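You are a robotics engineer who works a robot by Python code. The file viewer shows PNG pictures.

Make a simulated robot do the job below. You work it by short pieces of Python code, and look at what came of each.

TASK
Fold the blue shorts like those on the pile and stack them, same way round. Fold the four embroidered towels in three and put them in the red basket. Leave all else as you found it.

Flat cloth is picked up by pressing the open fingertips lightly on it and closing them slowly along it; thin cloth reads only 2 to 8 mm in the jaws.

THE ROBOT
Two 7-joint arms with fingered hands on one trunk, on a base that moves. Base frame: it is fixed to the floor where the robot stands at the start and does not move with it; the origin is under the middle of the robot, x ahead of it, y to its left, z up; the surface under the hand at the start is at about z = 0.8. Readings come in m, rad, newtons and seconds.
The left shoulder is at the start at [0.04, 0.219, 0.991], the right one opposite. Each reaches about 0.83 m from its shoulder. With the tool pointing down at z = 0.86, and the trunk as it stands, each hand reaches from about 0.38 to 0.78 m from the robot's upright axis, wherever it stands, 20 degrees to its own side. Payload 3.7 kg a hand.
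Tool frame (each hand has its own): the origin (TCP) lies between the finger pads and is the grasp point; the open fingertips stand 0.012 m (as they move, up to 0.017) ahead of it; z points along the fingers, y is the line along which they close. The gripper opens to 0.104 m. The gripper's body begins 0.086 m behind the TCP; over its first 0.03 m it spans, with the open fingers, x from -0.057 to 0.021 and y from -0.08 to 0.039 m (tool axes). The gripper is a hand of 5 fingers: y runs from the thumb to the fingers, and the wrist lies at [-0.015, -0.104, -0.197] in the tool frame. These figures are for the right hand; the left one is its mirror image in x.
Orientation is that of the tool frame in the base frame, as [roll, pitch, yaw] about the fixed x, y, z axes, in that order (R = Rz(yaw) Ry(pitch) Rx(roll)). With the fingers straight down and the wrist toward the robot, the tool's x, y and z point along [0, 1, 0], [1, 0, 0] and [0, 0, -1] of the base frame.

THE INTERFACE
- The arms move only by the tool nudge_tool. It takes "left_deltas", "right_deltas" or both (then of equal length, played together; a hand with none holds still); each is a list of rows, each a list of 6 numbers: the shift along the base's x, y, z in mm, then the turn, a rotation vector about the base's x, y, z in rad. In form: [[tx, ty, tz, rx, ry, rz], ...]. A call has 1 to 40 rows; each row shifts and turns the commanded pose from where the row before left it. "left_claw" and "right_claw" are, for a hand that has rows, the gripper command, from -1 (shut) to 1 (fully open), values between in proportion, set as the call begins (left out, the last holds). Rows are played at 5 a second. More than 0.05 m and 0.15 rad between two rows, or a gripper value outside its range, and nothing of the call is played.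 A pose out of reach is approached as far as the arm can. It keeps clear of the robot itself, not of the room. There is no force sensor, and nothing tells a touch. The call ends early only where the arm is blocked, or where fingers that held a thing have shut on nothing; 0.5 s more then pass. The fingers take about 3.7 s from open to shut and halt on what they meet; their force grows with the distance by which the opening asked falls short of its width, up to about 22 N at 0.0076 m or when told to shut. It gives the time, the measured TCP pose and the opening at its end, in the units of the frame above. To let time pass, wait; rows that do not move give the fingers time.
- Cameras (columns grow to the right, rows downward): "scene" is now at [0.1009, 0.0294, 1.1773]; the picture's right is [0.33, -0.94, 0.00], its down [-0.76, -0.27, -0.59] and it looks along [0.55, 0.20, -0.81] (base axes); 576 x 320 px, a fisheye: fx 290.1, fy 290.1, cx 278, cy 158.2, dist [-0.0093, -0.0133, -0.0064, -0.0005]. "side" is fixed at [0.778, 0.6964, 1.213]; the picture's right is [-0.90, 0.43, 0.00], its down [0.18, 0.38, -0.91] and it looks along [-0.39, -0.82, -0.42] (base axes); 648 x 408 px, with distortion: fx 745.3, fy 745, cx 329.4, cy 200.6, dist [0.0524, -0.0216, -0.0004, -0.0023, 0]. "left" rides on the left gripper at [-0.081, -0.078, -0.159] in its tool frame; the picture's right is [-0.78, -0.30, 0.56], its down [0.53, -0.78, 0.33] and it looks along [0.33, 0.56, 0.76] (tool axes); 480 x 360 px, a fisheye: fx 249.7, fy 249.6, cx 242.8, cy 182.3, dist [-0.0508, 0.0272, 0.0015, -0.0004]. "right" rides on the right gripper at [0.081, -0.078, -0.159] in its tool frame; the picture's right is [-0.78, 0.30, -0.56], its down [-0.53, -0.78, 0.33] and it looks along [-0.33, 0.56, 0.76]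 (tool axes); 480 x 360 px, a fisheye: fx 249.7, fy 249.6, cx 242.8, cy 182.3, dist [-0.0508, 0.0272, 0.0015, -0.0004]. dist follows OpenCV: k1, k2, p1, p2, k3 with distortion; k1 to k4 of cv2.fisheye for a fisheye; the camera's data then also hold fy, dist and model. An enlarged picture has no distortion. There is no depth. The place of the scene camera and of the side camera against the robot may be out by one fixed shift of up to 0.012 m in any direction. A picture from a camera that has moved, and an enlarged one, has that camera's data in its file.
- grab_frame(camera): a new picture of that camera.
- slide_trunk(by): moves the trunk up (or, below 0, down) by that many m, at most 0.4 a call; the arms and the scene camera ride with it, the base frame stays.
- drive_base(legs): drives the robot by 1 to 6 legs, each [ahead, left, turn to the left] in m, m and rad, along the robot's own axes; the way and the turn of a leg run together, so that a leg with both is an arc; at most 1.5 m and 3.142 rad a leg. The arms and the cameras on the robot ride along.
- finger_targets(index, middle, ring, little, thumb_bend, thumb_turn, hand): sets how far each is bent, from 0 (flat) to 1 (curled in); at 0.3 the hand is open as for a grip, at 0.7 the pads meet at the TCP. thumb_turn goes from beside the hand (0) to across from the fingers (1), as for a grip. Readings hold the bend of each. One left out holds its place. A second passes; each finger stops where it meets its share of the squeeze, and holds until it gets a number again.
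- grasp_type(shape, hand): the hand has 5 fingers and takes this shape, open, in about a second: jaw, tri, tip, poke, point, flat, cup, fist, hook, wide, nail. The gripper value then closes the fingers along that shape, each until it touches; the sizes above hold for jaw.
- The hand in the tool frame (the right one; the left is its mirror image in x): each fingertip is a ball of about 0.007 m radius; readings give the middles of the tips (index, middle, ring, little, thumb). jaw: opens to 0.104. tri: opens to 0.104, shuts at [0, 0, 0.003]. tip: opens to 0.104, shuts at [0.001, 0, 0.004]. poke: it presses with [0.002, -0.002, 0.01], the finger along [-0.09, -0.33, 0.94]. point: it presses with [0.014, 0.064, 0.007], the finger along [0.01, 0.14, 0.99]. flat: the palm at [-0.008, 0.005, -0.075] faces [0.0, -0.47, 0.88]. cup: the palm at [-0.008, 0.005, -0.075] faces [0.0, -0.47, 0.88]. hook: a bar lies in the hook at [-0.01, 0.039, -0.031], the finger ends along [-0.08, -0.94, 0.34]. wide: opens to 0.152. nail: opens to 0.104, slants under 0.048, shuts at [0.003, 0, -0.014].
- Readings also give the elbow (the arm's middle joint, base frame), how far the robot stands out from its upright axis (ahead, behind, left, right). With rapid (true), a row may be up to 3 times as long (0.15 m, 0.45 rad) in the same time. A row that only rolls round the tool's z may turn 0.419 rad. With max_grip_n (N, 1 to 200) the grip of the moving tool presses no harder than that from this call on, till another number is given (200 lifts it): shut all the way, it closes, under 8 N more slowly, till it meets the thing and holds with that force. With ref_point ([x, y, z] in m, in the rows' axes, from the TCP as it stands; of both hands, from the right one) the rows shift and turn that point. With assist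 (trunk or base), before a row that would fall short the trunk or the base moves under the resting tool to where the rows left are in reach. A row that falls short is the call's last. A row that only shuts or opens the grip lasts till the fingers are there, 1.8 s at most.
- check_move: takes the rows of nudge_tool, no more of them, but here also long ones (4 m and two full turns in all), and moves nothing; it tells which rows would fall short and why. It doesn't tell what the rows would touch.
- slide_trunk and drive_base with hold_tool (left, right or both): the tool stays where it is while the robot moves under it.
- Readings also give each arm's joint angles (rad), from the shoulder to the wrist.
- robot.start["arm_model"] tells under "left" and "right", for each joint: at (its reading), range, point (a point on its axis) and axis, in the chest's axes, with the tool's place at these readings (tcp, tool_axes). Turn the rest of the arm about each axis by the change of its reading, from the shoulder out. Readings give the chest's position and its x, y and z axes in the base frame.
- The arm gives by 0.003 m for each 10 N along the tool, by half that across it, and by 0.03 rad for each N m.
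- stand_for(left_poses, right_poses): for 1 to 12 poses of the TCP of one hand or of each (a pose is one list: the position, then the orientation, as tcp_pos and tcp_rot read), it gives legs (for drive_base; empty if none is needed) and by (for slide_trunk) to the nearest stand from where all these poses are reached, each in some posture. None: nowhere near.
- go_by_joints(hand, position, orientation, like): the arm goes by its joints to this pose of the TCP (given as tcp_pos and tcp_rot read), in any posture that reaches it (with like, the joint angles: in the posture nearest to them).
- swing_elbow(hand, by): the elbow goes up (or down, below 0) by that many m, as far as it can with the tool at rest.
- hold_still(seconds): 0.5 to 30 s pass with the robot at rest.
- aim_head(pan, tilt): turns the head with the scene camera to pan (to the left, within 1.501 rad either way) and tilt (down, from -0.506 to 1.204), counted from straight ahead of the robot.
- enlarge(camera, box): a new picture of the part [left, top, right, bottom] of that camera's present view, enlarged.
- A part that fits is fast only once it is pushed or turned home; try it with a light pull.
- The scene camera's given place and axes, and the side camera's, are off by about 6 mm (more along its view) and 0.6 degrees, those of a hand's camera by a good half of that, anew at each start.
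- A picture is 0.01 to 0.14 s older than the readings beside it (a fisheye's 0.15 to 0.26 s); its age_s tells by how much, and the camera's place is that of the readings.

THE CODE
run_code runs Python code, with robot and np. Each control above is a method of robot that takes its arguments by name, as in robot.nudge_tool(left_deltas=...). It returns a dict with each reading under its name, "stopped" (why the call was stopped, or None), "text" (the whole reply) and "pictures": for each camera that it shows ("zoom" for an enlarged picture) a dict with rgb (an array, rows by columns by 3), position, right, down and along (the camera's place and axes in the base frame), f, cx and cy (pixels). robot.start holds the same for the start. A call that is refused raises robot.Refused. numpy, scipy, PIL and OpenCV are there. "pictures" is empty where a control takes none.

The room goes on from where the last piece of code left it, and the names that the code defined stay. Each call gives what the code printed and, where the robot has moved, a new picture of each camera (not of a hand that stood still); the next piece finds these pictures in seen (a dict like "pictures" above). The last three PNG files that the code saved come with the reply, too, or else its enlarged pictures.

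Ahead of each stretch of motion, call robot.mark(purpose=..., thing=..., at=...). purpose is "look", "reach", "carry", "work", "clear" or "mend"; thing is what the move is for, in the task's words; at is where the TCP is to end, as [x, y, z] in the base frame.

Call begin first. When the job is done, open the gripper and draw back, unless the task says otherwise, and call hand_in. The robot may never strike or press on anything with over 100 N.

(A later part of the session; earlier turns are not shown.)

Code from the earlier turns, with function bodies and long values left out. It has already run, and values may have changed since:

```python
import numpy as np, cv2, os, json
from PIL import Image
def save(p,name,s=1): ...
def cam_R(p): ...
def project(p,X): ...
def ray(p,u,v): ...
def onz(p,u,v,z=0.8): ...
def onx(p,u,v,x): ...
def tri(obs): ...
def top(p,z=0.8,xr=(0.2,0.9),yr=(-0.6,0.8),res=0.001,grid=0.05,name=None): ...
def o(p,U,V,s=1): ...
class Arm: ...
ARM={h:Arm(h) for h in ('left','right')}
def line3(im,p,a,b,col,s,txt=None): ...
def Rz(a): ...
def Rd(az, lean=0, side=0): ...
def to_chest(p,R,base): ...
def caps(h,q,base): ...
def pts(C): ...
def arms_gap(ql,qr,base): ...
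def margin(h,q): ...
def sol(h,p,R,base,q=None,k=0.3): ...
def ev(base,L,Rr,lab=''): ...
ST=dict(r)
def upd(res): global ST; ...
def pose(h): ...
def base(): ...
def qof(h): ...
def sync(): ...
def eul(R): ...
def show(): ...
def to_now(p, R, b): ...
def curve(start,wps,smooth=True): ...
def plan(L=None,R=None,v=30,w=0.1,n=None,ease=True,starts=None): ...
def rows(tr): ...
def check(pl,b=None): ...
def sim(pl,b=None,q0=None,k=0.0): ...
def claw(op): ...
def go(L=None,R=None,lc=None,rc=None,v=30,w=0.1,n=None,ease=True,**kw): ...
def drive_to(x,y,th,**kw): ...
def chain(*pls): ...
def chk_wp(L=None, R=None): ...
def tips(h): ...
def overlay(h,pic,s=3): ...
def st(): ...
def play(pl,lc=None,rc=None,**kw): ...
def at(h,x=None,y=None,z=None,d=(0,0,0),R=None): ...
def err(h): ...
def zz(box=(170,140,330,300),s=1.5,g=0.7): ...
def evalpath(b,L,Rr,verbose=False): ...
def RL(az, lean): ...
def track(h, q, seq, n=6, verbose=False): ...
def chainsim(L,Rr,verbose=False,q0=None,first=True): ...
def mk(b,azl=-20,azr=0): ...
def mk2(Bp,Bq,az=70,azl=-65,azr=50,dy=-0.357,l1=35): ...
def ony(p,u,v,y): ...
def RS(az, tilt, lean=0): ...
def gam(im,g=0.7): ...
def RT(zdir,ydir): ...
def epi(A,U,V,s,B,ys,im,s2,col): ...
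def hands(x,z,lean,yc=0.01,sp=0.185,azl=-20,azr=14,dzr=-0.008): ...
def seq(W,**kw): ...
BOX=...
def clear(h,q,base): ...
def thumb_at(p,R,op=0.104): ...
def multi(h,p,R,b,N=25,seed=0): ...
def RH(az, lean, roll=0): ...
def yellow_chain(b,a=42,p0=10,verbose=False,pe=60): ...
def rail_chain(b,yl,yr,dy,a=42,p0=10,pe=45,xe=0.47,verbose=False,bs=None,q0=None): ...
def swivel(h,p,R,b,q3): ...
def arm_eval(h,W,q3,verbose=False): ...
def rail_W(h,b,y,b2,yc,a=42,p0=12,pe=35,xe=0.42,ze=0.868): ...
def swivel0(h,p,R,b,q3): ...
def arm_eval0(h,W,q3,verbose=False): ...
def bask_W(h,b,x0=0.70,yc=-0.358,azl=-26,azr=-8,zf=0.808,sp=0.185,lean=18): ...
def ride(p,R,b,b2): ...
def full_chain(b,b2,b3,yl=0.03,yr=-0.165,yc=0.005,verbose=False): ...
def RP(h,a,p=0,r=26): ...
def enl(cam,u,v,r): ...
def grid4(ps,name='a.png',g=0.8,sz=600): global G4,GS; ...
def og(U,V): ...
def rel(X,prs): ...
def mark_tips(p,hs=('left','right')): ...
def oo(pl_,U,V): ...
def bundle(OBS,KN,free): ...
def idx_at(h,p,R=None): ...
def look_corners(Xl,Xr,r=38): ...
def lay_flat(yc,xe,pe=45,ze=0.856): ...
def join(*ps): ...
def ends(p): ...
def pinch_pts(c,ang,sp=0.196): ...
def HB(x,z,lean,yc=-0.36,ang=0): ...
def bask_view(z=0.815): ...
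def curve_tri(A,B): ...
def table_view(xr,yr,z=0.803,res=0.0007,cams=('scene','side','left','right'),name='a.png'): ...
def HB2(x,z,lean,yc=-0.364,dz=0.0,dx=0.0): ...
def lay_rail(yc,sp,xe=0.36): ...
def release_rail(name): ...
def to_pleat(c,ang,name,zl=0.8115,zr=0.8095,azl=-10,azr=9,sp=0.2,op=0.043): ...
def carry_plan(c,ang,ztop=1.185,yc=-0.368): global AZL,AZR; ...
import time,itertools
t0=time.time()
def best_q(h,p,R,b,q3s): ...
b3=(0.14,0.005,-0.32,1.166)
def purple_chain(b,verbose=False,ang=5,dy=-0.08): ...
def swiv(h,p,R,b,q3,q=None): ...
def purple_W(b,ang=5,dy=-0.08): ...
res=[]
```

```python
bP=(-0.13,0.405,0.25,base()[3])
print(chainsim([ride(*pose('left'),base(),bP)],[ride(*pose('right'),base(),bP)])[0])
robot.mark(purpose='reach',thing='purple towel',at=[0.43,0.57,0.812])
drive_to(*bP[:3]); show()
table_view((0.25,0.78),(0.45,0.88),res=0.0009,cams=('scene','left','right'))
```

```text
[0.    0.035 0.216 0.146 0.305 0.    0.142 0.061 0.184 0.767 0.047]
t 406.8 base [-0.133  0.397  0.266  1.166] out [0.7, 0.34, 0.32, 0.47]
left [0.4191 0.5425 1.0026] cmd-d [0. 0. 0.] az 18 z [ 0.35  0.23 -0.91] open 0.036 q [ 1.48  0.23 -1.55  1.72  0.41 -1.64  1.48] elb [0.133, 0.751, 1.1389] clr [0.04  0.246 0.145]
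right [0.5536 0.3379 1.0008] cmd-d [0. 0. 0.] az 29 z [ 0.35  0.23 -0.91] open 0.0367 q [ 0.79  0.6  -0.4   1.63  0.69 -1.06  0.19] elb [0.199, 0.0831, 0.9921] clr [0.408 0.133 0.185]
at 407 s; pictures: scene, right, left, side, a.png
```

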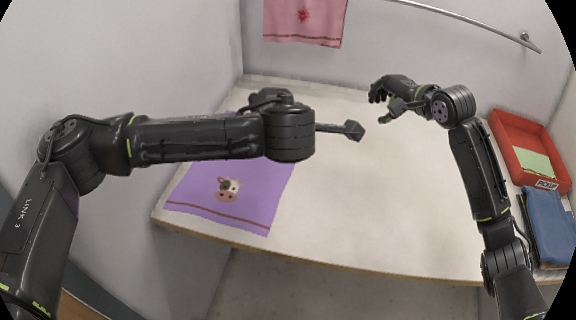

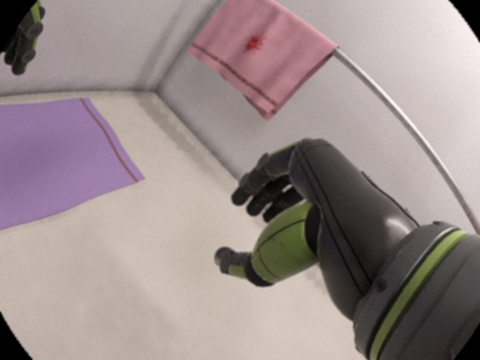

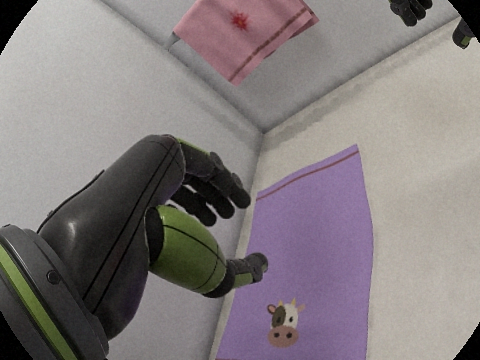

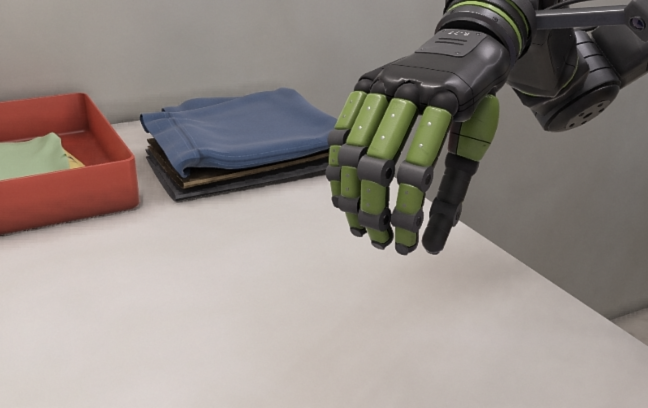

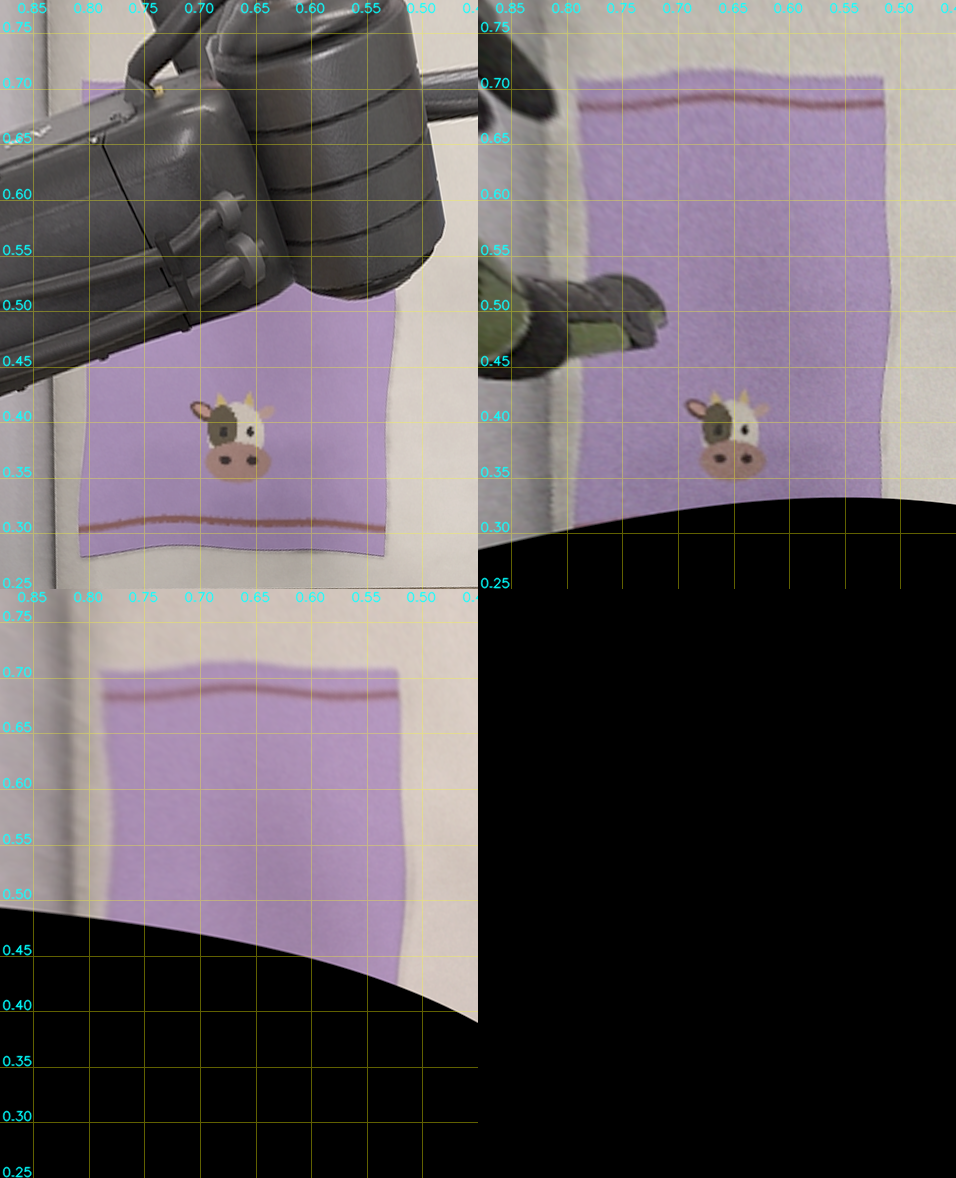

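```python
show()
b=base()
pH,RHv=np.array([0.45,0.675,0.99]),RL(2,12)
q=qof('left')
Z=track('left',q,[(*pose('left'),b),(pH,RHv,b)]); q1=Z[-1][0]
for q3 in (-0.8,-0.6,-0.45):
    qq,e=swiv('left',pH,RHv,b,q3,q1)
    C=[];G=[]
    for t in np.linspace(0,1,11):
        qi=q*(1-t)+qq*t; C.append(clear('left',qi,b)); G.append(arms_gap(qi,qof('right'),b))
    print(q3,np.round(qq,2),round(e,4),np.round(np.min(C,0),3),round(min(G),3),'elb',np.round(caps('left',qq,b)[0][1],3))
    ang=5; pL,pR=pinch_pts((0.425,0.565),ang,0.2)
    cl,cr=[ride(*x,b3,b)[:2] for x in HB(0.67,1.185,22,-0.368)]
    Wb=[HB(0.67,1.185,22,-0.368),HB(0.69,1.09,20,-0.368),HB(0.84,0.95,32,-0.368),HB(0.72,0.85,14,-0.368)]
    L=[(pH,RHv,b),(pH,RHv,b),(pH,RHv,b),([*pL,0.87],Rd(-10+ang),b),([*pL,0.812],Rd(-10+ang),b),([pL[0]+0.035,pL[1]-0.04,0.99],RL(-12+ang,8),b),(*cl,b)]+[(*w[0],b3) for w in Wb]
    Rr=[(*pose('right'),b),([0.43,0.54,0.86],Rd(9),b),([0.425,0.556,0.812],Rd(9),b),([*pR,0.812],Rd(9+ang),b),([*pR,0.812],Rd(9+ang),b),([pR[0]+0.035,pR[1]-0.04,0.99],RL(6+ang,8),b),(*cr,b)]+[(*w[1],b3) for w in Wb]
    print(chainsim(L,Rr,q0={'left':qq,'right':qof('right')},first=False,verbose=(q3==-0.6))[0])
```

```text
t 406.8 base [-0.133  0.397  0.266  1.166] out [0.7, 0.34, 0.32, 0.47]
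left [0.4191 0.5425 1.0026] cmd-d [0. 0. 0.] az 18 z [ 0.35  0.23 -0.91] open 0.036 q [ 1.48  0.23 -1.55  1.72  0.41 -1.64  1.48] elb [0.133, 0.751, 1.1389] clr [0.04  0.246 0.145]
right [0.5536 0.3379 1.0008] cmd-d [0. 0. 0.] az 29 z [ 0.35  0.23 -0.91] open 0.0367 q [ 0.79  0.6  -0.4   1.63  0.69 -1.06  0.19] elb [0.199, 0.0831, 0.9921] clr [0.408 0.133 0.185]
-0.8 [ 1.07  0.45 -0.82  1.55  0.63 -1.28  0.53] 0.0001 [-0.018  0.244  0.145] 0.047 elb [0.067 0.808 1.041]
[ 0.    -0.018  0.039  0.072  0.179  0.     0.014  0.037  0.049  0.291  0.01 ]
-0.6 [ 0.98  0.35 -0.63  1.55  0.52 -1.36  0.41] 0.0003 [0.01  0.244 0.145] 0.047 elb [0.071 0.78  1.013]
   l [0.45 0.68 0.99] [ 0.98  0.35 -0.63  1.55  0.52 -1.36  0.41] e 0.000 [0.01  0.244 0.145] m 0.65
   l [0.45 0.68 0.99] [ 0.98  0.35 -0.63  1.55  0.52 -1.36  0.41] e 0.000 [0.01  0.244 0.145] m 0.65
   l [0.42 0.66 0.87] [ 0.84  0.36 -0.7   1.45  0.61 -1.3   0.27] e 0.000 [0.01  0.135 0.136] m 0.65
   l [0.42 0.66 0.81] [ 0.77  0.35 -0.72  1.37  0.57 -1.16  0.25] e 0.000 [0.015 0.077 0.127] m 0.73
   l [0.45 0.62 0.99] [ 1.04  0.27 -0.68  1.48  0.6  -1.4   0.31] e 0.000 [0.022 0.106 0.129] m 0.61
   l [0.46 0.46 1.19] [ 1.51 -0.25 -0.85  1.21  0.18 -1.77  0.77] e 0.000 [0.048 0.28  0.089] m 0.16
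   l [ 0.67 -0.27  1.18] [ 1.51 -0.25 -0.85  1.21  0.18 -1.77  0.77] e 0.000 [0.218 0.166 0.089] m 0.15
   l [ 0.69 -0.27  1.09] [ 1.32 -0.18 -0.93  1.26  0.13 -1.65  0.83] e 0.000 [0.218 0.142 0.089] m 0.17
   l [ 0.84 -0.27  0.95] [ 1.24 -0.23 -1.08  0.56 -0.12 -0.88  1.02] e 0.000 [0.136 0.111 0.078] m 0.17
   l [ 0.72 -0.27  0.85] [ 0.99 -0.16 -1.06  0.96  0.01 -1.19  0.99] e 0.000 [0.152 0.039 0.06 ] m 0.20
   r [0.43 0.54 0.86] [ 0.81  0.   -0.75  1.38  0.07 -1.55  0.83] e 0.000 [0.215 0.097 0.063] m 0.40
   r [0.42 0.56 0.81] [ 0.76 -0.03 -0.8   1.27  0.02 -1.42  0.88] e 0.000 [0.199 0.077 0.049] m 0.37
   r [0.43 0.47 0.81] [ 0.66  0.22 -0.72  1.53  0.17 -1.41  0.72] e 0.000 [0.216 0.077 0.055] m 0.41
   r [0.43 0.47 0.81] [ 0.66  0.22 -0.72  1.53  0.17 -1.41  0.72] e 0.000 [0.298 0.077 0.092] m 0.59
   r [0.47 0.43 0.99] [ 0.92  0.28 -0.6   1.72  0.25 -1.72  0.65] e 0.000 [0.304 0.096 0.099] m 0.29
   r [0.57 0.3  1.19] [ 1.26  0.51 -0.27  1.39  0.77 -1.49  0.03] e 0.000 [0.364 0.147 0.143] m 0.32
   r [ 0.67 -0.46  1.18] [ 1.26  0.51 -0.27  1.39  0.77 -1.49  0.03] e 0.000 [0.014 0.152 0.19 ] m 0.45
   r [ 0.69 -0.46  1.09] [ 1.07  0.5  -0.28  1.4   0.73 -1.34  0.01] e 0.000 [0.014 0.113 0.181] m 0.54
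   r [ 0.84 -0.46  0.95] [ 1.2   0.18 -0.28  0.41  0.97 -0.5  -0.65] e 0.000 [0.014 0.095 0.137] m 0.38
   r [ 0.72 -0.46  0.85] [ 0.82  0.39 -0.37  1.04  0.7  -0.88 -0.17] e 0.000 [0.015 0.037 0.138] m 0.57
[0.    0.01  0.039 0.06  0.148 0.    0.014 0.037 0.049 0.291 0.01 ]
-0.45 [ 0.92  0.26 -0.49  1.54  0.43 -1.41  0.3 ] 0.0 [0.036 0.24  0.125] 0.047 elb [0.075 0.754 0.994]
[0.    0.036 0.039 0.05  0.101 0.    0.014 0.037 0.049 0.291 0.01 ]
at 407 s; pictures: none, as the robot has not moved
```

```python
print(ST['time_s'] if 'time_s' in ST else None)
for q3 in (-0.8,-0.7,-0.6):
    qq,_=swiv('left',*pose('left'),base(),q3); print(q3,np.round(caps('left',qq,base())[0][1],3),np.round(clear('left',qq,base()),3))
robot.mark(purpose='reach',thing='purple towel',at=[0.425,0.665,0.812])
r_=upd(robot.swing_elbow(hand='left',by=-0.175)); sync(); print(r_.get('stopped')); show()
```

```text
406.8
-0.8 [0.097 0.67  0.979] [0.12  0.242 0.071]
-0.7 [0.088 0.648 0.964] [0.142 0.239 0.052]
-0.6 [0.079 0.624 0.951] [0.166 0.242 0.032]
None
t 408.5 base [-0.133  0.396  0.266  1.166] out [0.7, 0.34, 0.28, 0.47]
left [0.4193 0.5428 1.0029] cmd-d [0. 0. 0.] az 18 z [ 0.35  0.23 -0.91] open 0.036 q [ 0.82 -0.07 -0.76  1.72 -0.32 -1.67  0.69] elb [0.086, 0.647, 0.961] clr [0.145 0.241 0.05 ]
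right [0.5537 0.338  1.0008] cmd-d [0. 0. 0.] az 29 z [ 0.35  0.23 -0.91] open 0.0367 q [ 0.79  0.6  -0.4   1.63  0.69 -1.06  0.19] elb [0.1998, 0.083, 0.992] clr [0.408 0.132 0.185]
at 409 s; pictures: scene, side
```

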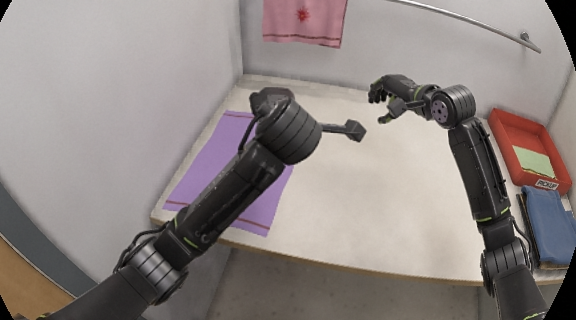

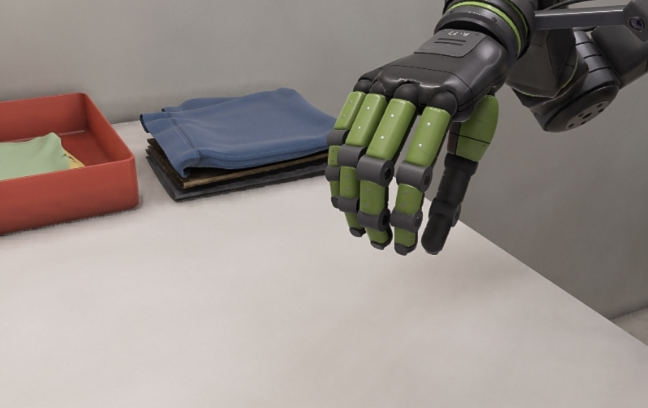

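```python
show()
WL=[([0.44,0.62,1.01],RL(10,18)),([0.455,0.668,1.0],RL(3,12)),([0.455,0.672,0.99],RL(2,12)),([0.455,0.672,0.985],RL(2,12))]
WR=[([0.50,0.42,0.945],RL(20,12)),([0.435,0.54,0.86],Rd(10,0)),([0.428,0.558,0.832],Rd(9)),([0.428,0.558,0.8095],Rd(9))]
pl=plan(L=WL,R=WR,v=24,w=0.12); sim(pl); print(len(pl['left'][0]),check(pl))
```

```text
t 408.5 base [-0.133  0.396  0.266  1.166] out [0.7, 0.34, 0.28, 0.47]
left [0.4193 0.5428 1.0029] cmd-d [0. 0. 0.] az 18 z [ 0.35  0.23 -0.91] open 0.036 q [ 0.82 -0.07 -0.76  1.72 -0.32 -1.67  0.69] elb [0.086, 0.647, 0.961] clr [0.145 0.241 0.05 ]
right [0.5537 0.338  1.0008] cmd-d [0. 0. 0.] az 29 z [ 0.35  0.23 -0.91] open 0.0367 q [ 0.79  0.6  -0.4   1.63  0.69 -1.06  0.19] elb [0.1998, 0.083, 0.992] clr [0.408 0.132 0.185]
 sim left maxerr 0.000 minclr(wall,tab,chest) [0.057 0.232 0.05 ] margin 0.33 qend [ 0.89  0.19 -0.41  1.52  0.36 -1.42  0.23]
 sim right maxerr 0.000 minclr(wall,tab,chest) [0.197 0.075 0.05 ] margin 0.37 qend [ 0.78 -0.04 -0.81  1.24  0.03 -1.41  0.88]
 gap 0.035
18 every row is in reach
at 409 s; pictures: scene, side
```

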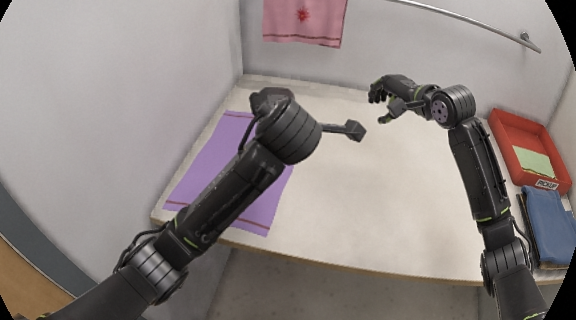

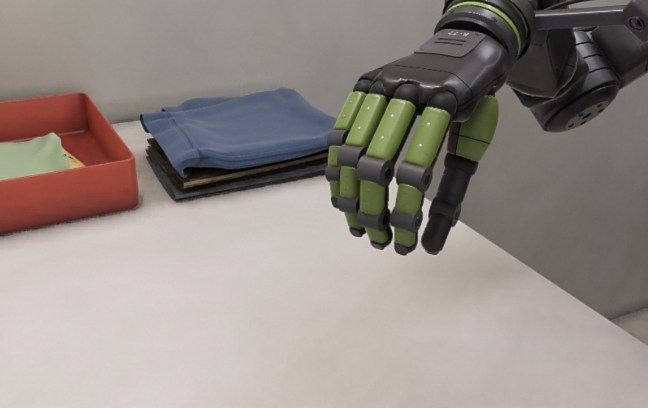

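```python
robot.mark(purpose='reach',thing='purple towel',at=[0.428,0.558,0.81])
play(pl,lc=0.043,rc=0.043); show(); print(np.round(tips('right'),3))
table_view((0.25,0.78),(0.42,0.86),res=0.0009,cams=('scene','side','left','right'))
```

```text
STOPPED: stopped in row 13 (left hand): the arm was blocked; the commanded pose is now the measured one
MSG ['stopped in row 13 (left hand): the arm was blocked; the commanded pose is now the measured one']
t 411.5 base [-0.13   0.388  0.267  1.167] out [0.69, 0.34, 0.37, 0.31]
left [0.4545 0.6448 1.0064] cmd-d [ -0.5 -27.2  21.4] az 5 z [ 0.24 -0.01 -0.97] open 0.042 q [ 0.97  0.3  -0.61  1.6   0.44 -1.41  0.48] elb [0.0781, 0.765, 1.008] clr [0.033 0.253 0.135]
right [0.453  0.5015 0.8912] cmd-d [ 25.  -56.5  81.7] az 13 z [ 0.07 -0.   -1.  ] open 0.043 q [ 0.83  0.1  -0.72  1.5   0.12 -1.55  0.72] elb [0.1989, 0.241, 0.9639] clr [0.259 0.104 0.083]
Traceback (most recent call last):
  File "code184", line 2, in <module>
    play(pl,lc=0.043,rc=0.043); show(); print(np.round(tips('right'),3))
    ~~~~^^^^^^^^^^^^^^^^^^^^^^
  File "code15", line 18, in play
    show(); sync(); raise RuntimeError('move ended short')
                    ^^^^^^^^^^^^^^^^^^^^^^^^^^^^^^^^^^^^^^
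RuntimeError: move ended short
at 412 s; pictures: scene, right, left, side
```

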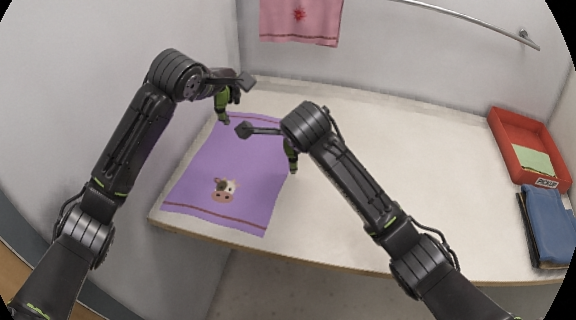

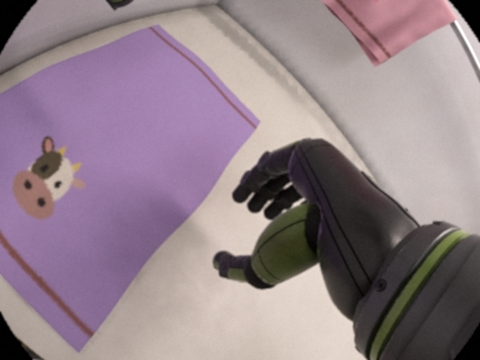

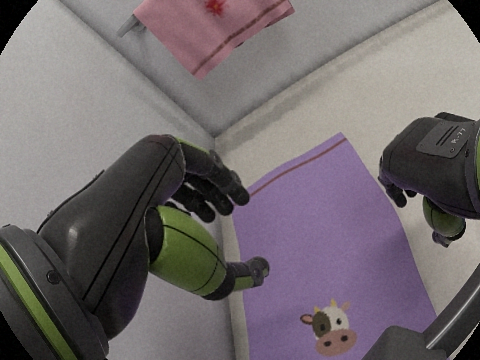

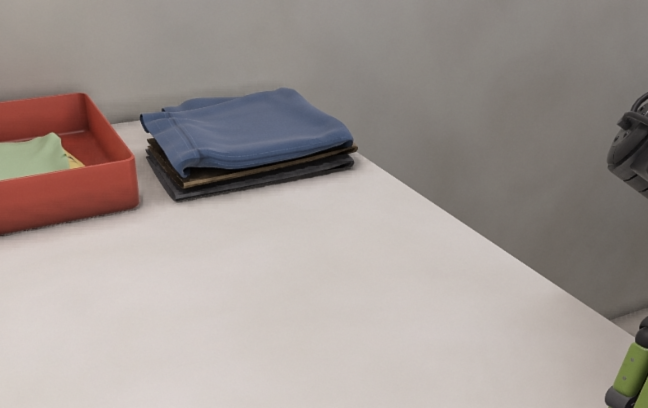

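```python
show()
table_view((0.22,0.78),(0.45,0.90),res=0.0009,cams=('scene','left','right'))
Zs=enl('scene',90,240,80); save(Zs,'b.png') if False else Image.fromarray(Zs['rgb']).save('b.png')
import builtins
_clear0=globals().get('_clear0',clear)
def clear(h,q,b):
    c=np.array(_clear0(h,q,b)); P,r=pts(caps(h,q,b)); m=P[:,0]>-0.08
    if m.any(): c[0]=min(c[0],(0.822-P[m,1]-r[m]).min())
    return c
print(np.round(clear('left',qof('left'),base()),3))
WR=[([0.48,0.54,0.86],Rd(10,0)),([0.496,0.556,0.832],Rd(6)),([0.496,0.556,0.8095],Rd(6))]
pl=plan(R=WR,v=20); Q=sim(pl)
q=qof('right'); G=[]
for p,R in zip(pl['right'][0],pl['right'][1].as_matrix()):
    q,e=ARM['right'].ik(*to_chest(p,R,base()),q); G.append(arms_gap(qof('left'),q,base()))
print(np.round(G,3))
```

```text
t 411.5 base [-0.13   0.388  0.267  1.167] out [0.69, 0.34, 0.37, 0.31]
left [0.4545 0.6448 1.0064] cmd-d [0. 0. 0.] az 5 z [ 0.24 -0.01 -0.97] open 0.042 q [ 0.97  0.3  -0.61  1.6   0.44 -1.41  0.48] elb [0.0781, 0.765, 1.008] clr [0.033 0.253 0.135]
right [0.453  0.5015 0.8912] cmd-d [0. 0. 0.] az 13 z [ 0.07 -0.   -1.  ] open 0.043 q [ 0.83  0.1  -0.72  1.5   0.12 -1.55  0.72] elb [0.1989, 0.241, 0.9639] clr [0.259 0.104 0.083]
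[0.005 0.253 0.135]
 sim right maxerr 0.000 minclr(wall,tab,chest) [0.167 0.075 0.061] margin 0.27 qend [ 0.94 -0.13 -0.74  0.85  0.04 -1.22  0.85]
[0.036 0.032 0.027 0.028 0.009 0.002 0.012 0.018]
at 412 s; pictures: a.png, b.png
```

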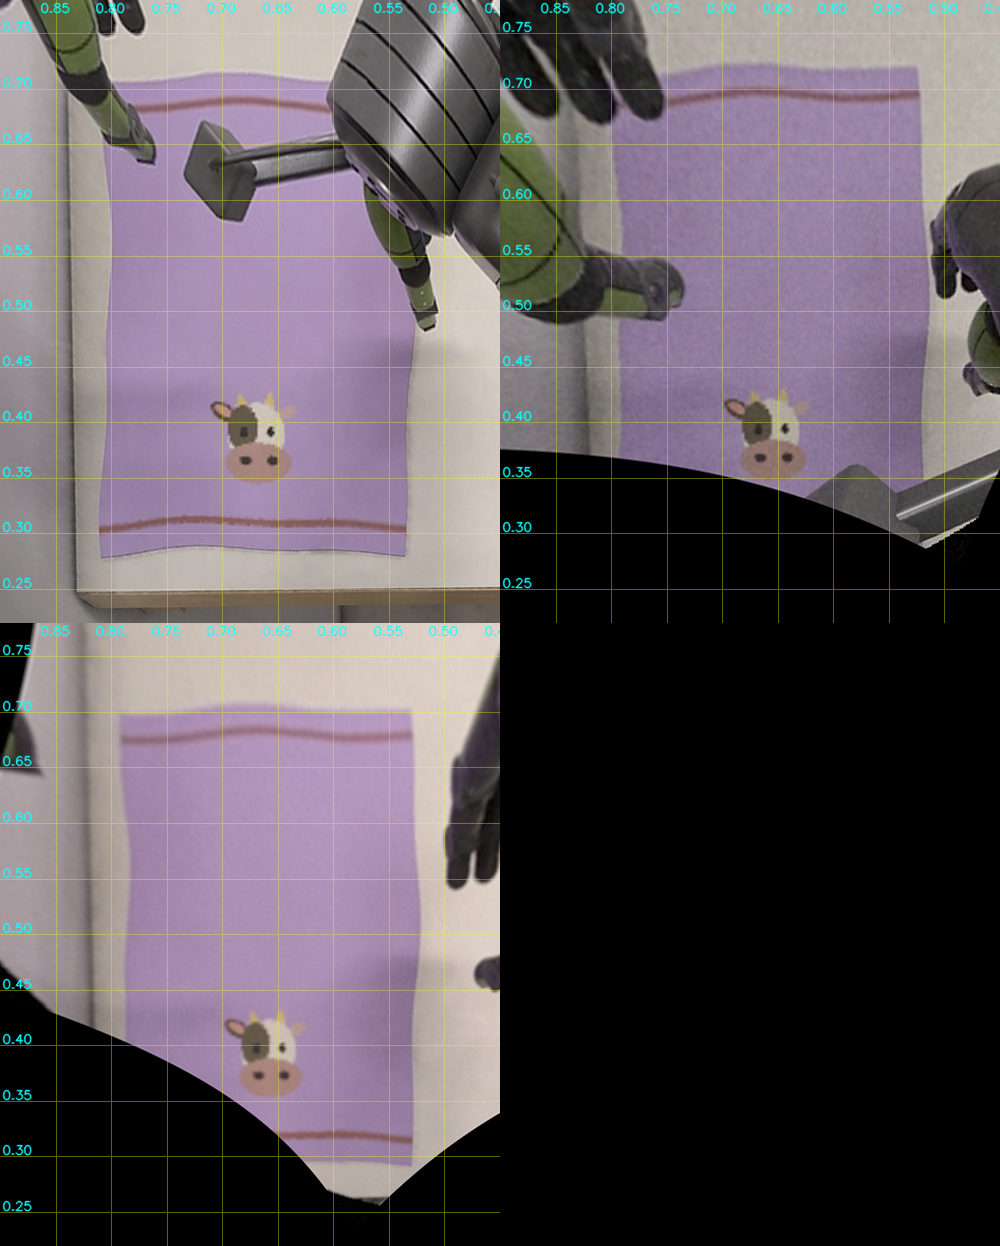

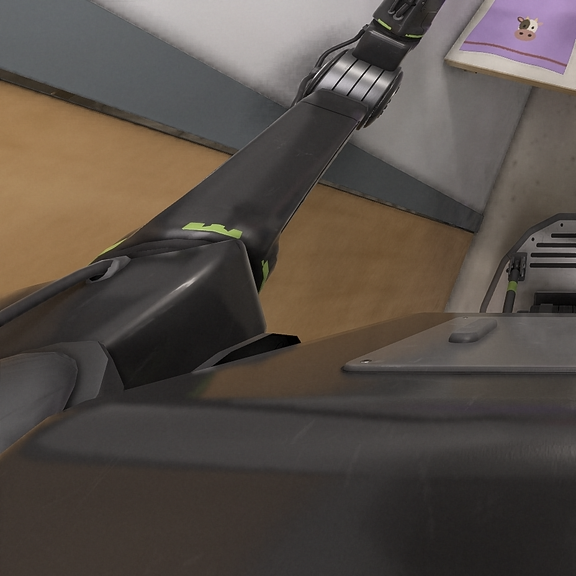

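```python
def clear(h,q,b):
    c=np.array(_clear0(h,q,b)); P,r=pts(caps(h,q,b))
    c[0]=min(c[0],(np.where(P[:,0]<0.12,0.812,0.822)-P[:,1]-r).min())
    return c
def worst_elbow(h,q,b):
    C=caps(h,q,b); S,E=C[0][0],C[0][1]; Wp=C[1][1]; u=(Wp-S)/np.linalg.norm(Wp-S); c=S+u*((E-S)@u); r=np.linalg.norm(E-c)
    s=1 if h=='left' else -1
    return c[1]+s*r*np.sqrt(1-u[1]**2)
def trace(pl,h,b=None):
    b=b or base(); q=qof(h); o_=[]
    for p,R in zip(pl[h][0],pl[h][1].as_matrix()):
        q,e=ARM[h].ik(*to_chest(p,R,b),q); o_.append((caps(h,q,b)[0][1][1],worst_elbow(h,q,b)))
    print(h,'elbow y',np.round(np.array(o_)[:,0],3),'\n worst',np.round(np.array(o_)[:,1],3))
WL=[([0.51,0.622,1.04],RL(4,14)),([0.55,0.605,1.06],RL(4,15)),([0.56,0.60,1.062],RL(4,15))]
WR=[([0.475,0.535,0.862],Rd(11,0)),([0.496,0.556,0.832],Rd(8)),([0.496,0.556,0.8095],Rd(8))]
pl=plan(L=WL,R=WR,v=18); Q=sim(pl); trace(pl,'left'); print(len(pl['left'][0]),check(pl))
```

```text
sim left maxerr 0.000 minclr(wall,tab,chest) [-0.004  0.252  0.114] margin 0.41 qend [ 1.3   0.01 -0.65  0.95  0.41 -1.21  0.38]
 sim right maxerr 0.000 minclr(wall,tab,chest) [0.17  0.075 0.061] margin 0.28 qend [ 0.93 -0.12 -0.74  0.86  0.06 -1.21  0.82]
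 gap 0.033
left elbow y [0.756 0.753 0.747 0.739 0.729 0.719 0.708 0.697 0.687 0.683 0.68 ] 
 worst [0.834 0.831 0.824 0.812 0.799 0.786 0.77  0.753 0.74  0.733 0.73 ]
11 every row is in reach
at 412 s; pictures: scene, side
```

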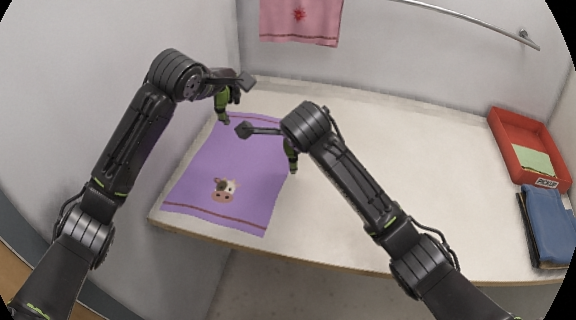

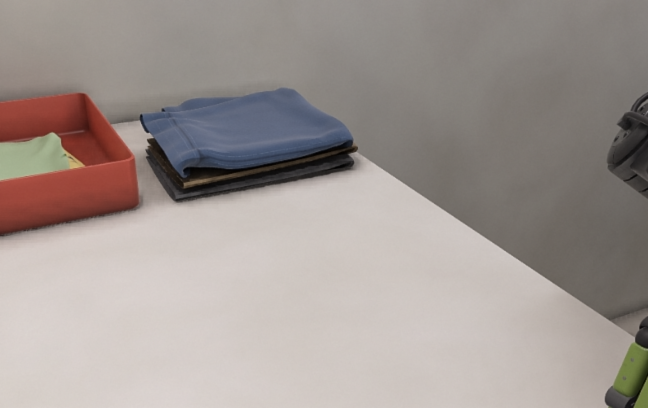

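```python
pl=plan(L=WL,R=WR,v=17,ease=False); sim(pl); trace(pl,'left')
robot.mark(purpose='reach',thing='purple towel',at=[0.496,0.556,0.81])
play(pl); show(); print(np.round(tips('right'),3))
```

```text
sim left maxerr 0.000 minclr(wall,tab,chest) [-0.004  0.252  0.114] margin 0.41 qend [ 1.31  0.01 -0.65  0.95  0.41 -1.21  0.38]
 sim right maxerr 0.000 minclr(wall,tab,chest) [0.17  0.075 0.061] margin 0.28 qend [ 0.93 -0.12 -0.74  0.86  0.06 -1.21  0.82]
 gap 0.033
left elbow y [0.756 0.748 0.741 0.732 0.724 0.715 0.704 0.694 0.686 0.68 ] 
 worst [0.834 0.825 0.815 0.804 0.792 0.779 0.765 0.75  0.739 0.73 ]
t 414.5 base [-0.133  0.397  0.267  1.166] out [0.78, 0.34, 0.28, 0.28]
left [0.5587 0.6035 1.0578] cmd-d [-1.3  3.5 -4.2] az 5 z [ 0.25  0.01 -0.97] open 0.042 q [ 1.31 -0.01 -0.66  0.95  0.39 -1.22  0.4 ] elb [0.1489, 0.684, 1.0992] clr [0.076 0.277 0.112]
right [0.4955 0.5585 0.8114] cmd-d [-0.5  2.5  1.9] az 8 z [ 0.   -0.01 -1.  ] open 0.0434 q [ 1.03 -0.03 -1.01  0.89  0.29 -1.21  0.95] elb [0.2199, 0.291, 1.0131] clr [0.163 0.08  0.083]
[[0.522 0.568 0.808]
 [0.526 0.552 0.807]
 [0.528 0.536 0.812]
 [0.532 0.521 0.824]
 [0.467 0.554 0.809]]
at 415 s; pictures: scene, right, left, side
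```

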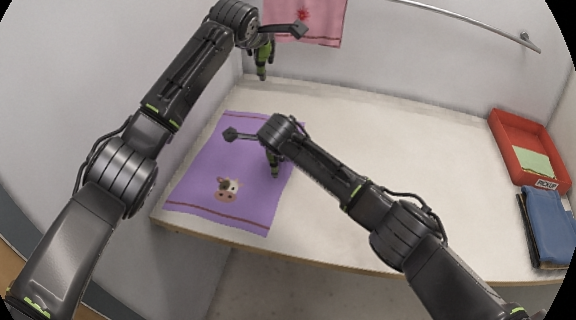

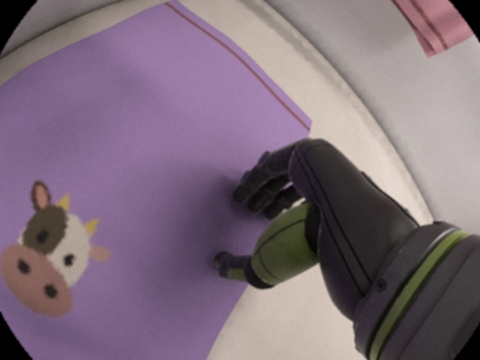

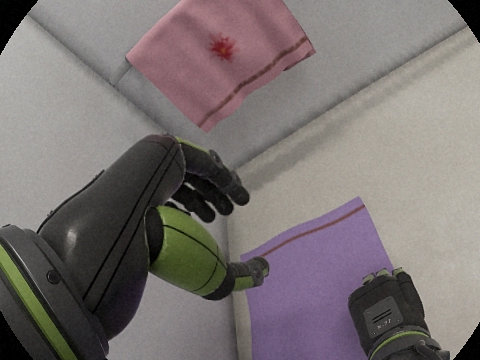

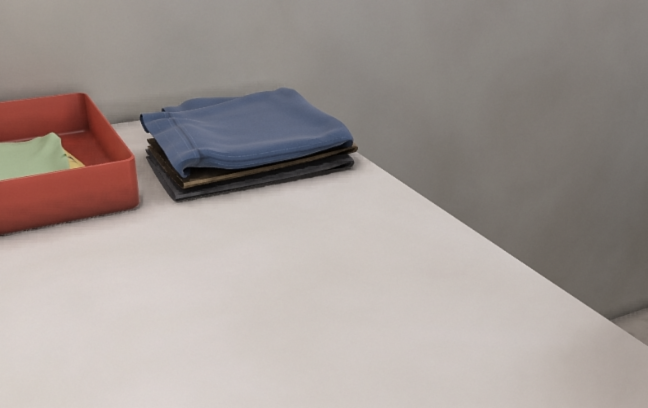

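```python
robot.mark(purpose='work',thing='purple towel',at=[0.496,0.30,0.81])
pl=plan(L=[([0.55,0.575,1.04],RL(2,13))],R=[([0.496,0.476,0.809],Rd(8))],v=16); sim(pl); trace(pl,'left')
play(pl); show()
table_view((0.22,0.78),(0.38,0.85),res=0.0009,cams=('scene','right'))
```

```text
sim left maxerr 0.000 minclr(wall,tab,chest) [0.079 0.274 0.106] margin 0.36 qend [ 1.27 -0.04 -0.68  0.96  0.4  -1.23  0.4 ]
 sim right maxerr 0.000 minclr(wall,tab,chest) [0.17  0.074 0.084] margin 0.39 qend [ 0.93  0.23 -0.97  1.21  0.34 -1.26  0.92]
 gap 0.090
left elbow y [0.682 0.681 0.68  0.679 0.677 0.676 0.675 0.674] 
 worst [0.731 0.73  0.729 0.728 0.727 0.726 0.725 0.724]
t 416.4 base [-0.133  0.397  0.267  1.166] out [0.77, 0.34, 0.28, 0.35]
left [0.5494 0.5783 1.0366] cmd-d [-0.6  3.3 -3.4] az 3 z [ 0.22 -0.   -0.97] open 0.042 q [ 1.26 -0.03 -0.67  0.99  0.39 -1.24  0.41] elb [0.148, 0.6769, 1.086] clr [0.083 0.271 0.107]
right [0.495  0.4801 0.812 ] cmd-d [-1.   4.1  3. ] az 8 z [ 0. -0. -1.] open 0.0413 q [ 0.93  0.22 -0.96  1.21  0.32 -1.28  0.91] elb [0.222, 0.212, 0.988] clr [0.243 0.081 0.114]
at 416 s; pictures: scene, right, left, side, a.png
```

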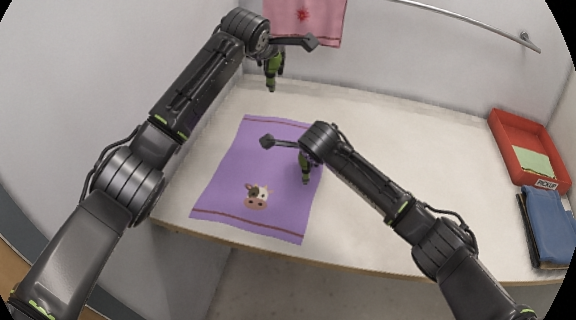

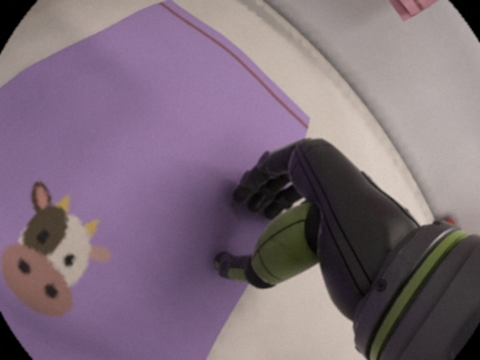

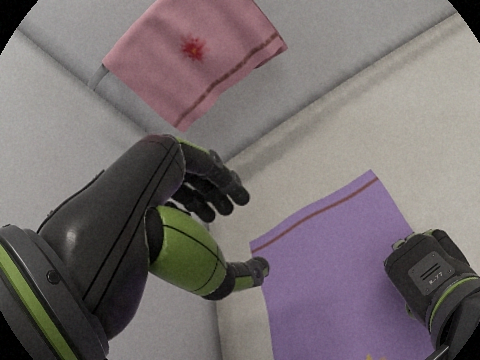

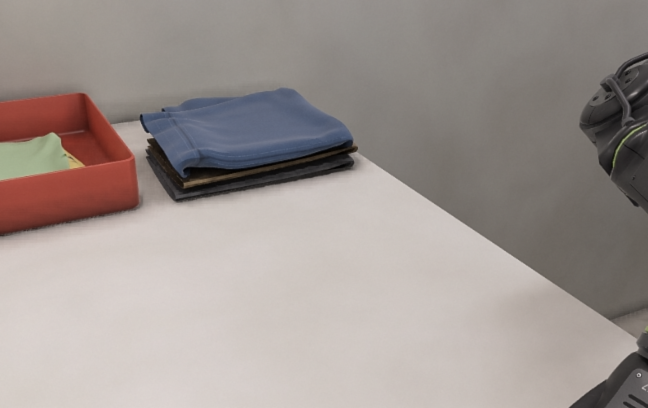

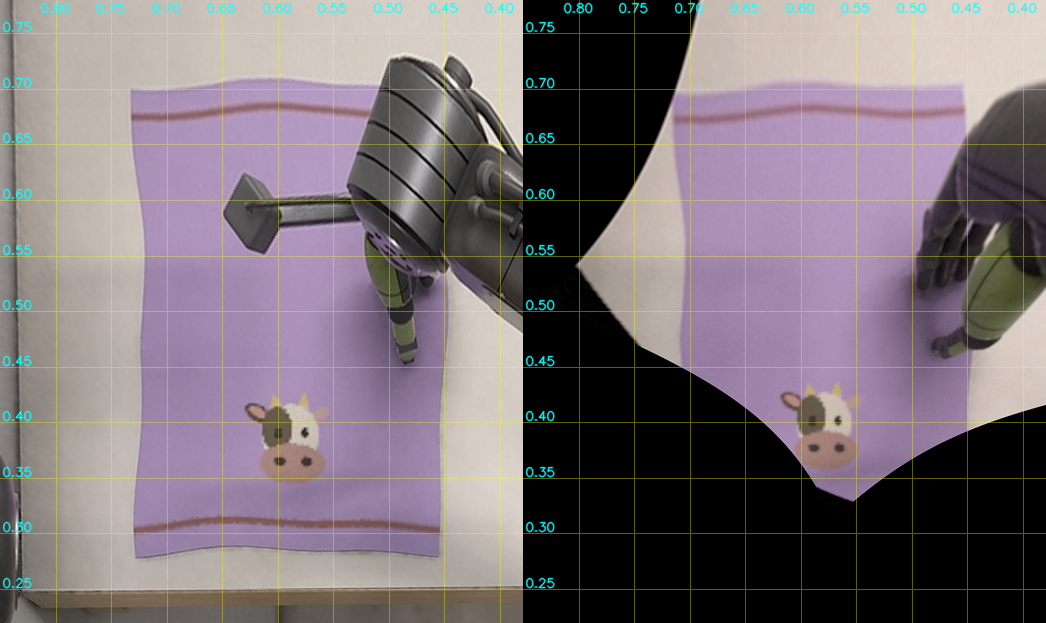

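```python
robot.mark(purpose='work',thing='purple towel',at=[0.535,0.30,0.81])
pl=plan(L=[([0.54,0.55,1.0],RL(-2,9)),([0.50,0.51,0.90],RL(-8,3))],R=[([0.515,0.39,0.8095],Rd(8)),([0.535,0.30,0.8095],Rd(8))],v=20); sim(pl); trace(pl,'left'); print(check(pl))
play(pl); show()
table_view((0.27,0.80),(0.20,0.62),res=0.0009)
```

```text
sim left maxerr 0.000 minclr(wall,tab,chest) [0.087 0.163 0.08 ] margin 0.32 qend [ 1.05 -0.08 -0.77  1.01  0.43 -1.2   0.32]
 sim right maxerr 0.000 minclr(wall,tab,chest) [0.25  0.074 0.115] margin 0.63 qend [ 0.83  0.61 -0.83  1.34  0.56 -1.12  0.68]
 gap 0.066
left elbow y [0.673 0.672 0.67  0.668 0.666 0.664 0.662 0.66  0.658 0.657 0.656 0.655 0.654 0.654] 
 worst [0.724 0.723 0.72  0.717 0.715 0.713 0.711 0.709 0.708 0.707 0.707 0.706 0.706 0.706]
every row is in reach
t 420.0 base [-0.133  0.396  0.267  1.166] out [0.71, 0.34, 0.28, 0.47]
left [0.4988 0.5133 0.8965] cmd-d [-1.2  3.3 -3.5] az -8 z [ 0.05 -0.   -1.  ] open 0.042 q [ 1.09 -0.02 -0.9   1.03  0.52 -1.18  0.4 ] elb [0.1292, 0.6722, 1.0321] clr [0.088 0.163 0.092]
right [0.5345 0.3029 0.812 ] cmd-d [-0.5  2.9  2.5] az 8 z [ 0. -0. -1.] open 0.0441 q [ 0.84  0.61 -0.84  1.35  0.55 -1.13  0.68] elb [0.2051, 0.0859, 0.997] clr [0.403 0.08  0.184]
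at 420 s; pictures: scene, right, left, side, a.png
```

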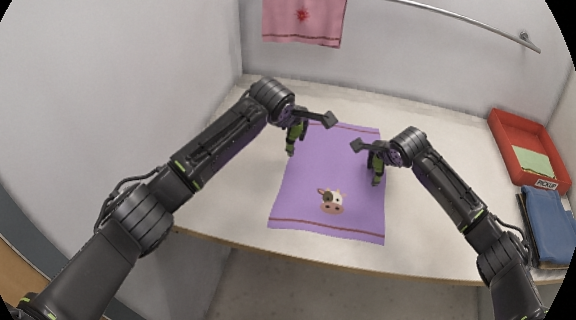

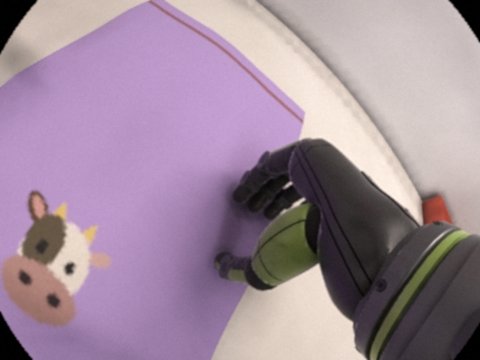

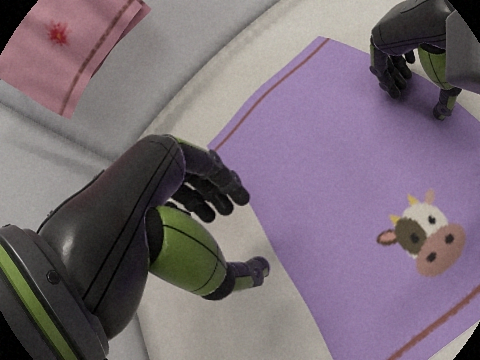

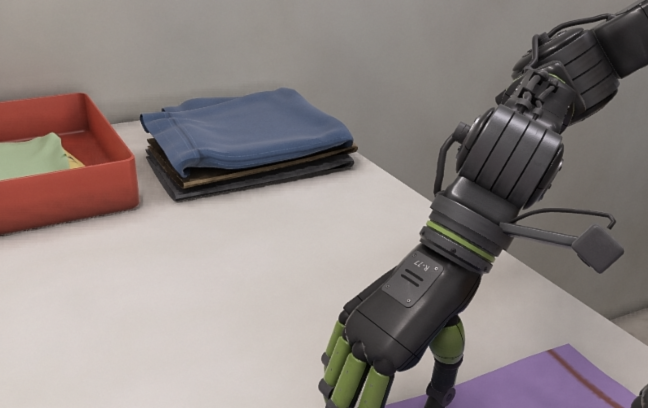

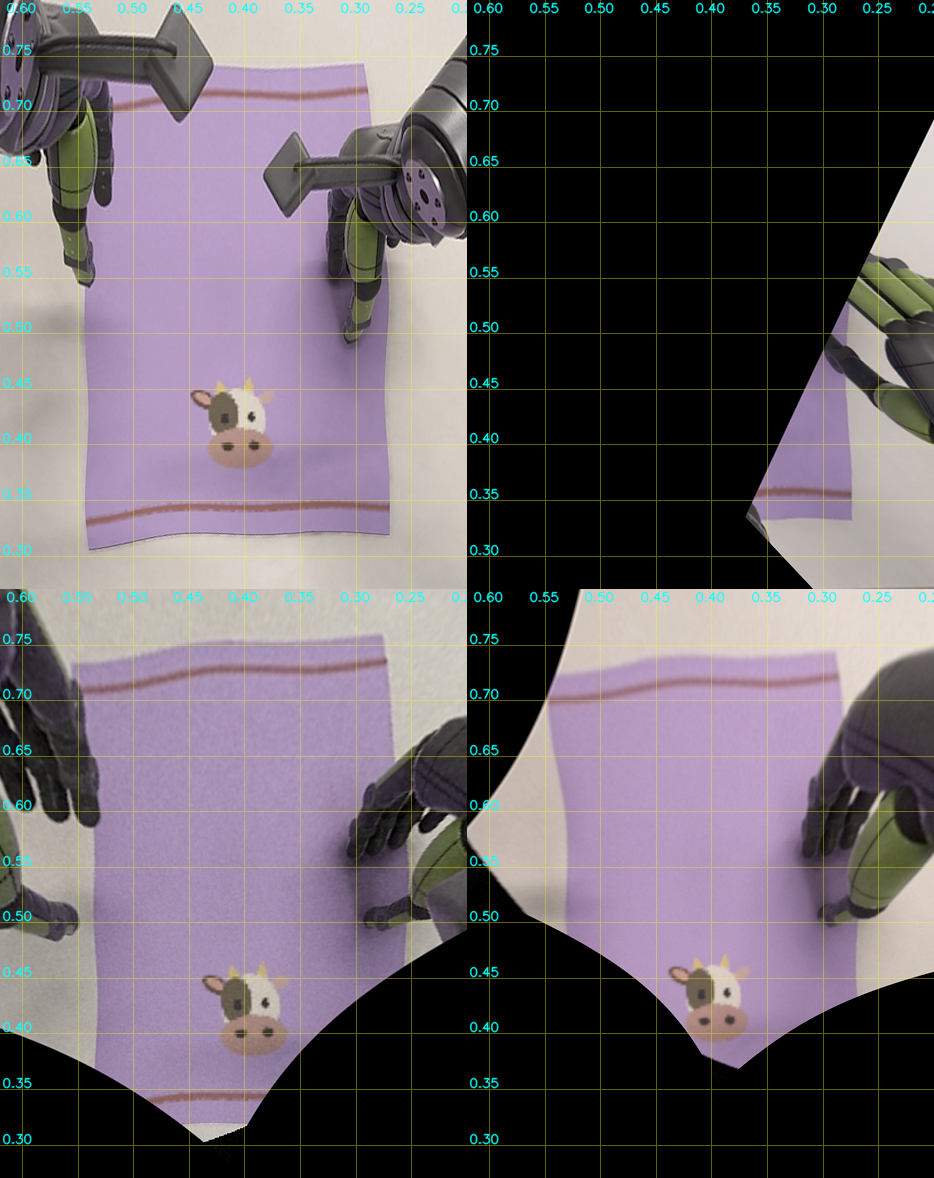

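```python
c,ang=(0.459,0.401),2.5
pL,pR=pinch_pts(c,ang,0.2); print(pL,pR)
WL=[([0.49,0.507,0.88],RL(-8,2)),([0.465,0.502,0.855],Rd(-10+ang)),([*pL,0.832],Rd(-10+ang)),([*pL,0.8115],Rd(-10+ang))]
WR=[([0.533,0.301,0.828],Rd(8)),([0.495,0.301,0.84],Rd(10)),([*pR,0.829],Rd(9+ang)),([*pR,0.8095],Rd(9+ang))]
pl=plan(L=WL,R=WR,v=14); sim(pl); trace(pl,'left'); print(len(pl['left'][0]),check(pl))
robot.mark(purpose='reach',thing='purple towel',at=[*pL.round(3).tolist(),0.812])
play(pl); show(); print(np.round(tips('left'),3),np.round(tips('right'),3))
table_view((0.27,0.80),(0.20,0.62),res=0.0009,cams=('scene','left','right'))
```

```text
[0.4546 0.5009] [0.4634 0.3011]
 sim left maxerr 0.000 minclr(wall,tab,chest) [0.074 0.077 0.076] margin 0.37 qend [ 0.92  0.02 -0.96  1.12  0.44 -1.12  0.48]
 sim right maxerr 0.000 minclr(wall,tab,chest) [0.403 0.075 0.185] margin 0.75 qend [ 0.69  0.74 -0.83  1.67  0.53 -1.2   0.79]
 gap 0.012
left elbow y [0.668 0.668 0.668 0.67  0.672 0.675 0.676 0.678 0.677 0.675 0.675] 
 worst [0.705 0.705 0.706 0.708 0.712 0.715 0.718 0.719 0.718 0.715 0.714]
11 every row is in reach
t 422.5 base [-0.135  0.395  0.267  1.167] out [0.67, 0.34, 0.29, 0.5]
left [0.4543 0.5042 0.8132] cmd-d [-0.3  3.3  1.7] az -7 z [-0. -0. -1.] open 0.0427 q [ 0.92  0.04 -0.97  1.14  0.45 -1.13  0.49] elb [0.099, 0.6798, 0.985] clr [0.073 0.08  0.079]
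right [0.4618 0.3025 0.8125] cmd-d [-1.6  1.4  3. ] az 11 z [ 0. -0. -1.] open 0.0427 q [ 0.71  0.74 -0.84  1.68  0.53 -1.21  0.79] elb [0.174, 0.0431, 0.9901] clr [0.427 0.08  0.206]
[[0.481 0.495 0.809]
 [0.483 0.512 0.811]
 [0.486 0.528 0.813]
 [0.49  0.543 0.825]
 [0.424 0.508 0.811]] [[0.488 0.313 0.809]
 [0.493 0.297 0.809]
 [0.496 0.282 0.813]
 [0.5   0.267 0.825]
 [0.433 0.298 0.809]]
at 422 s; pictures: scene, right, left, side, a.png
```

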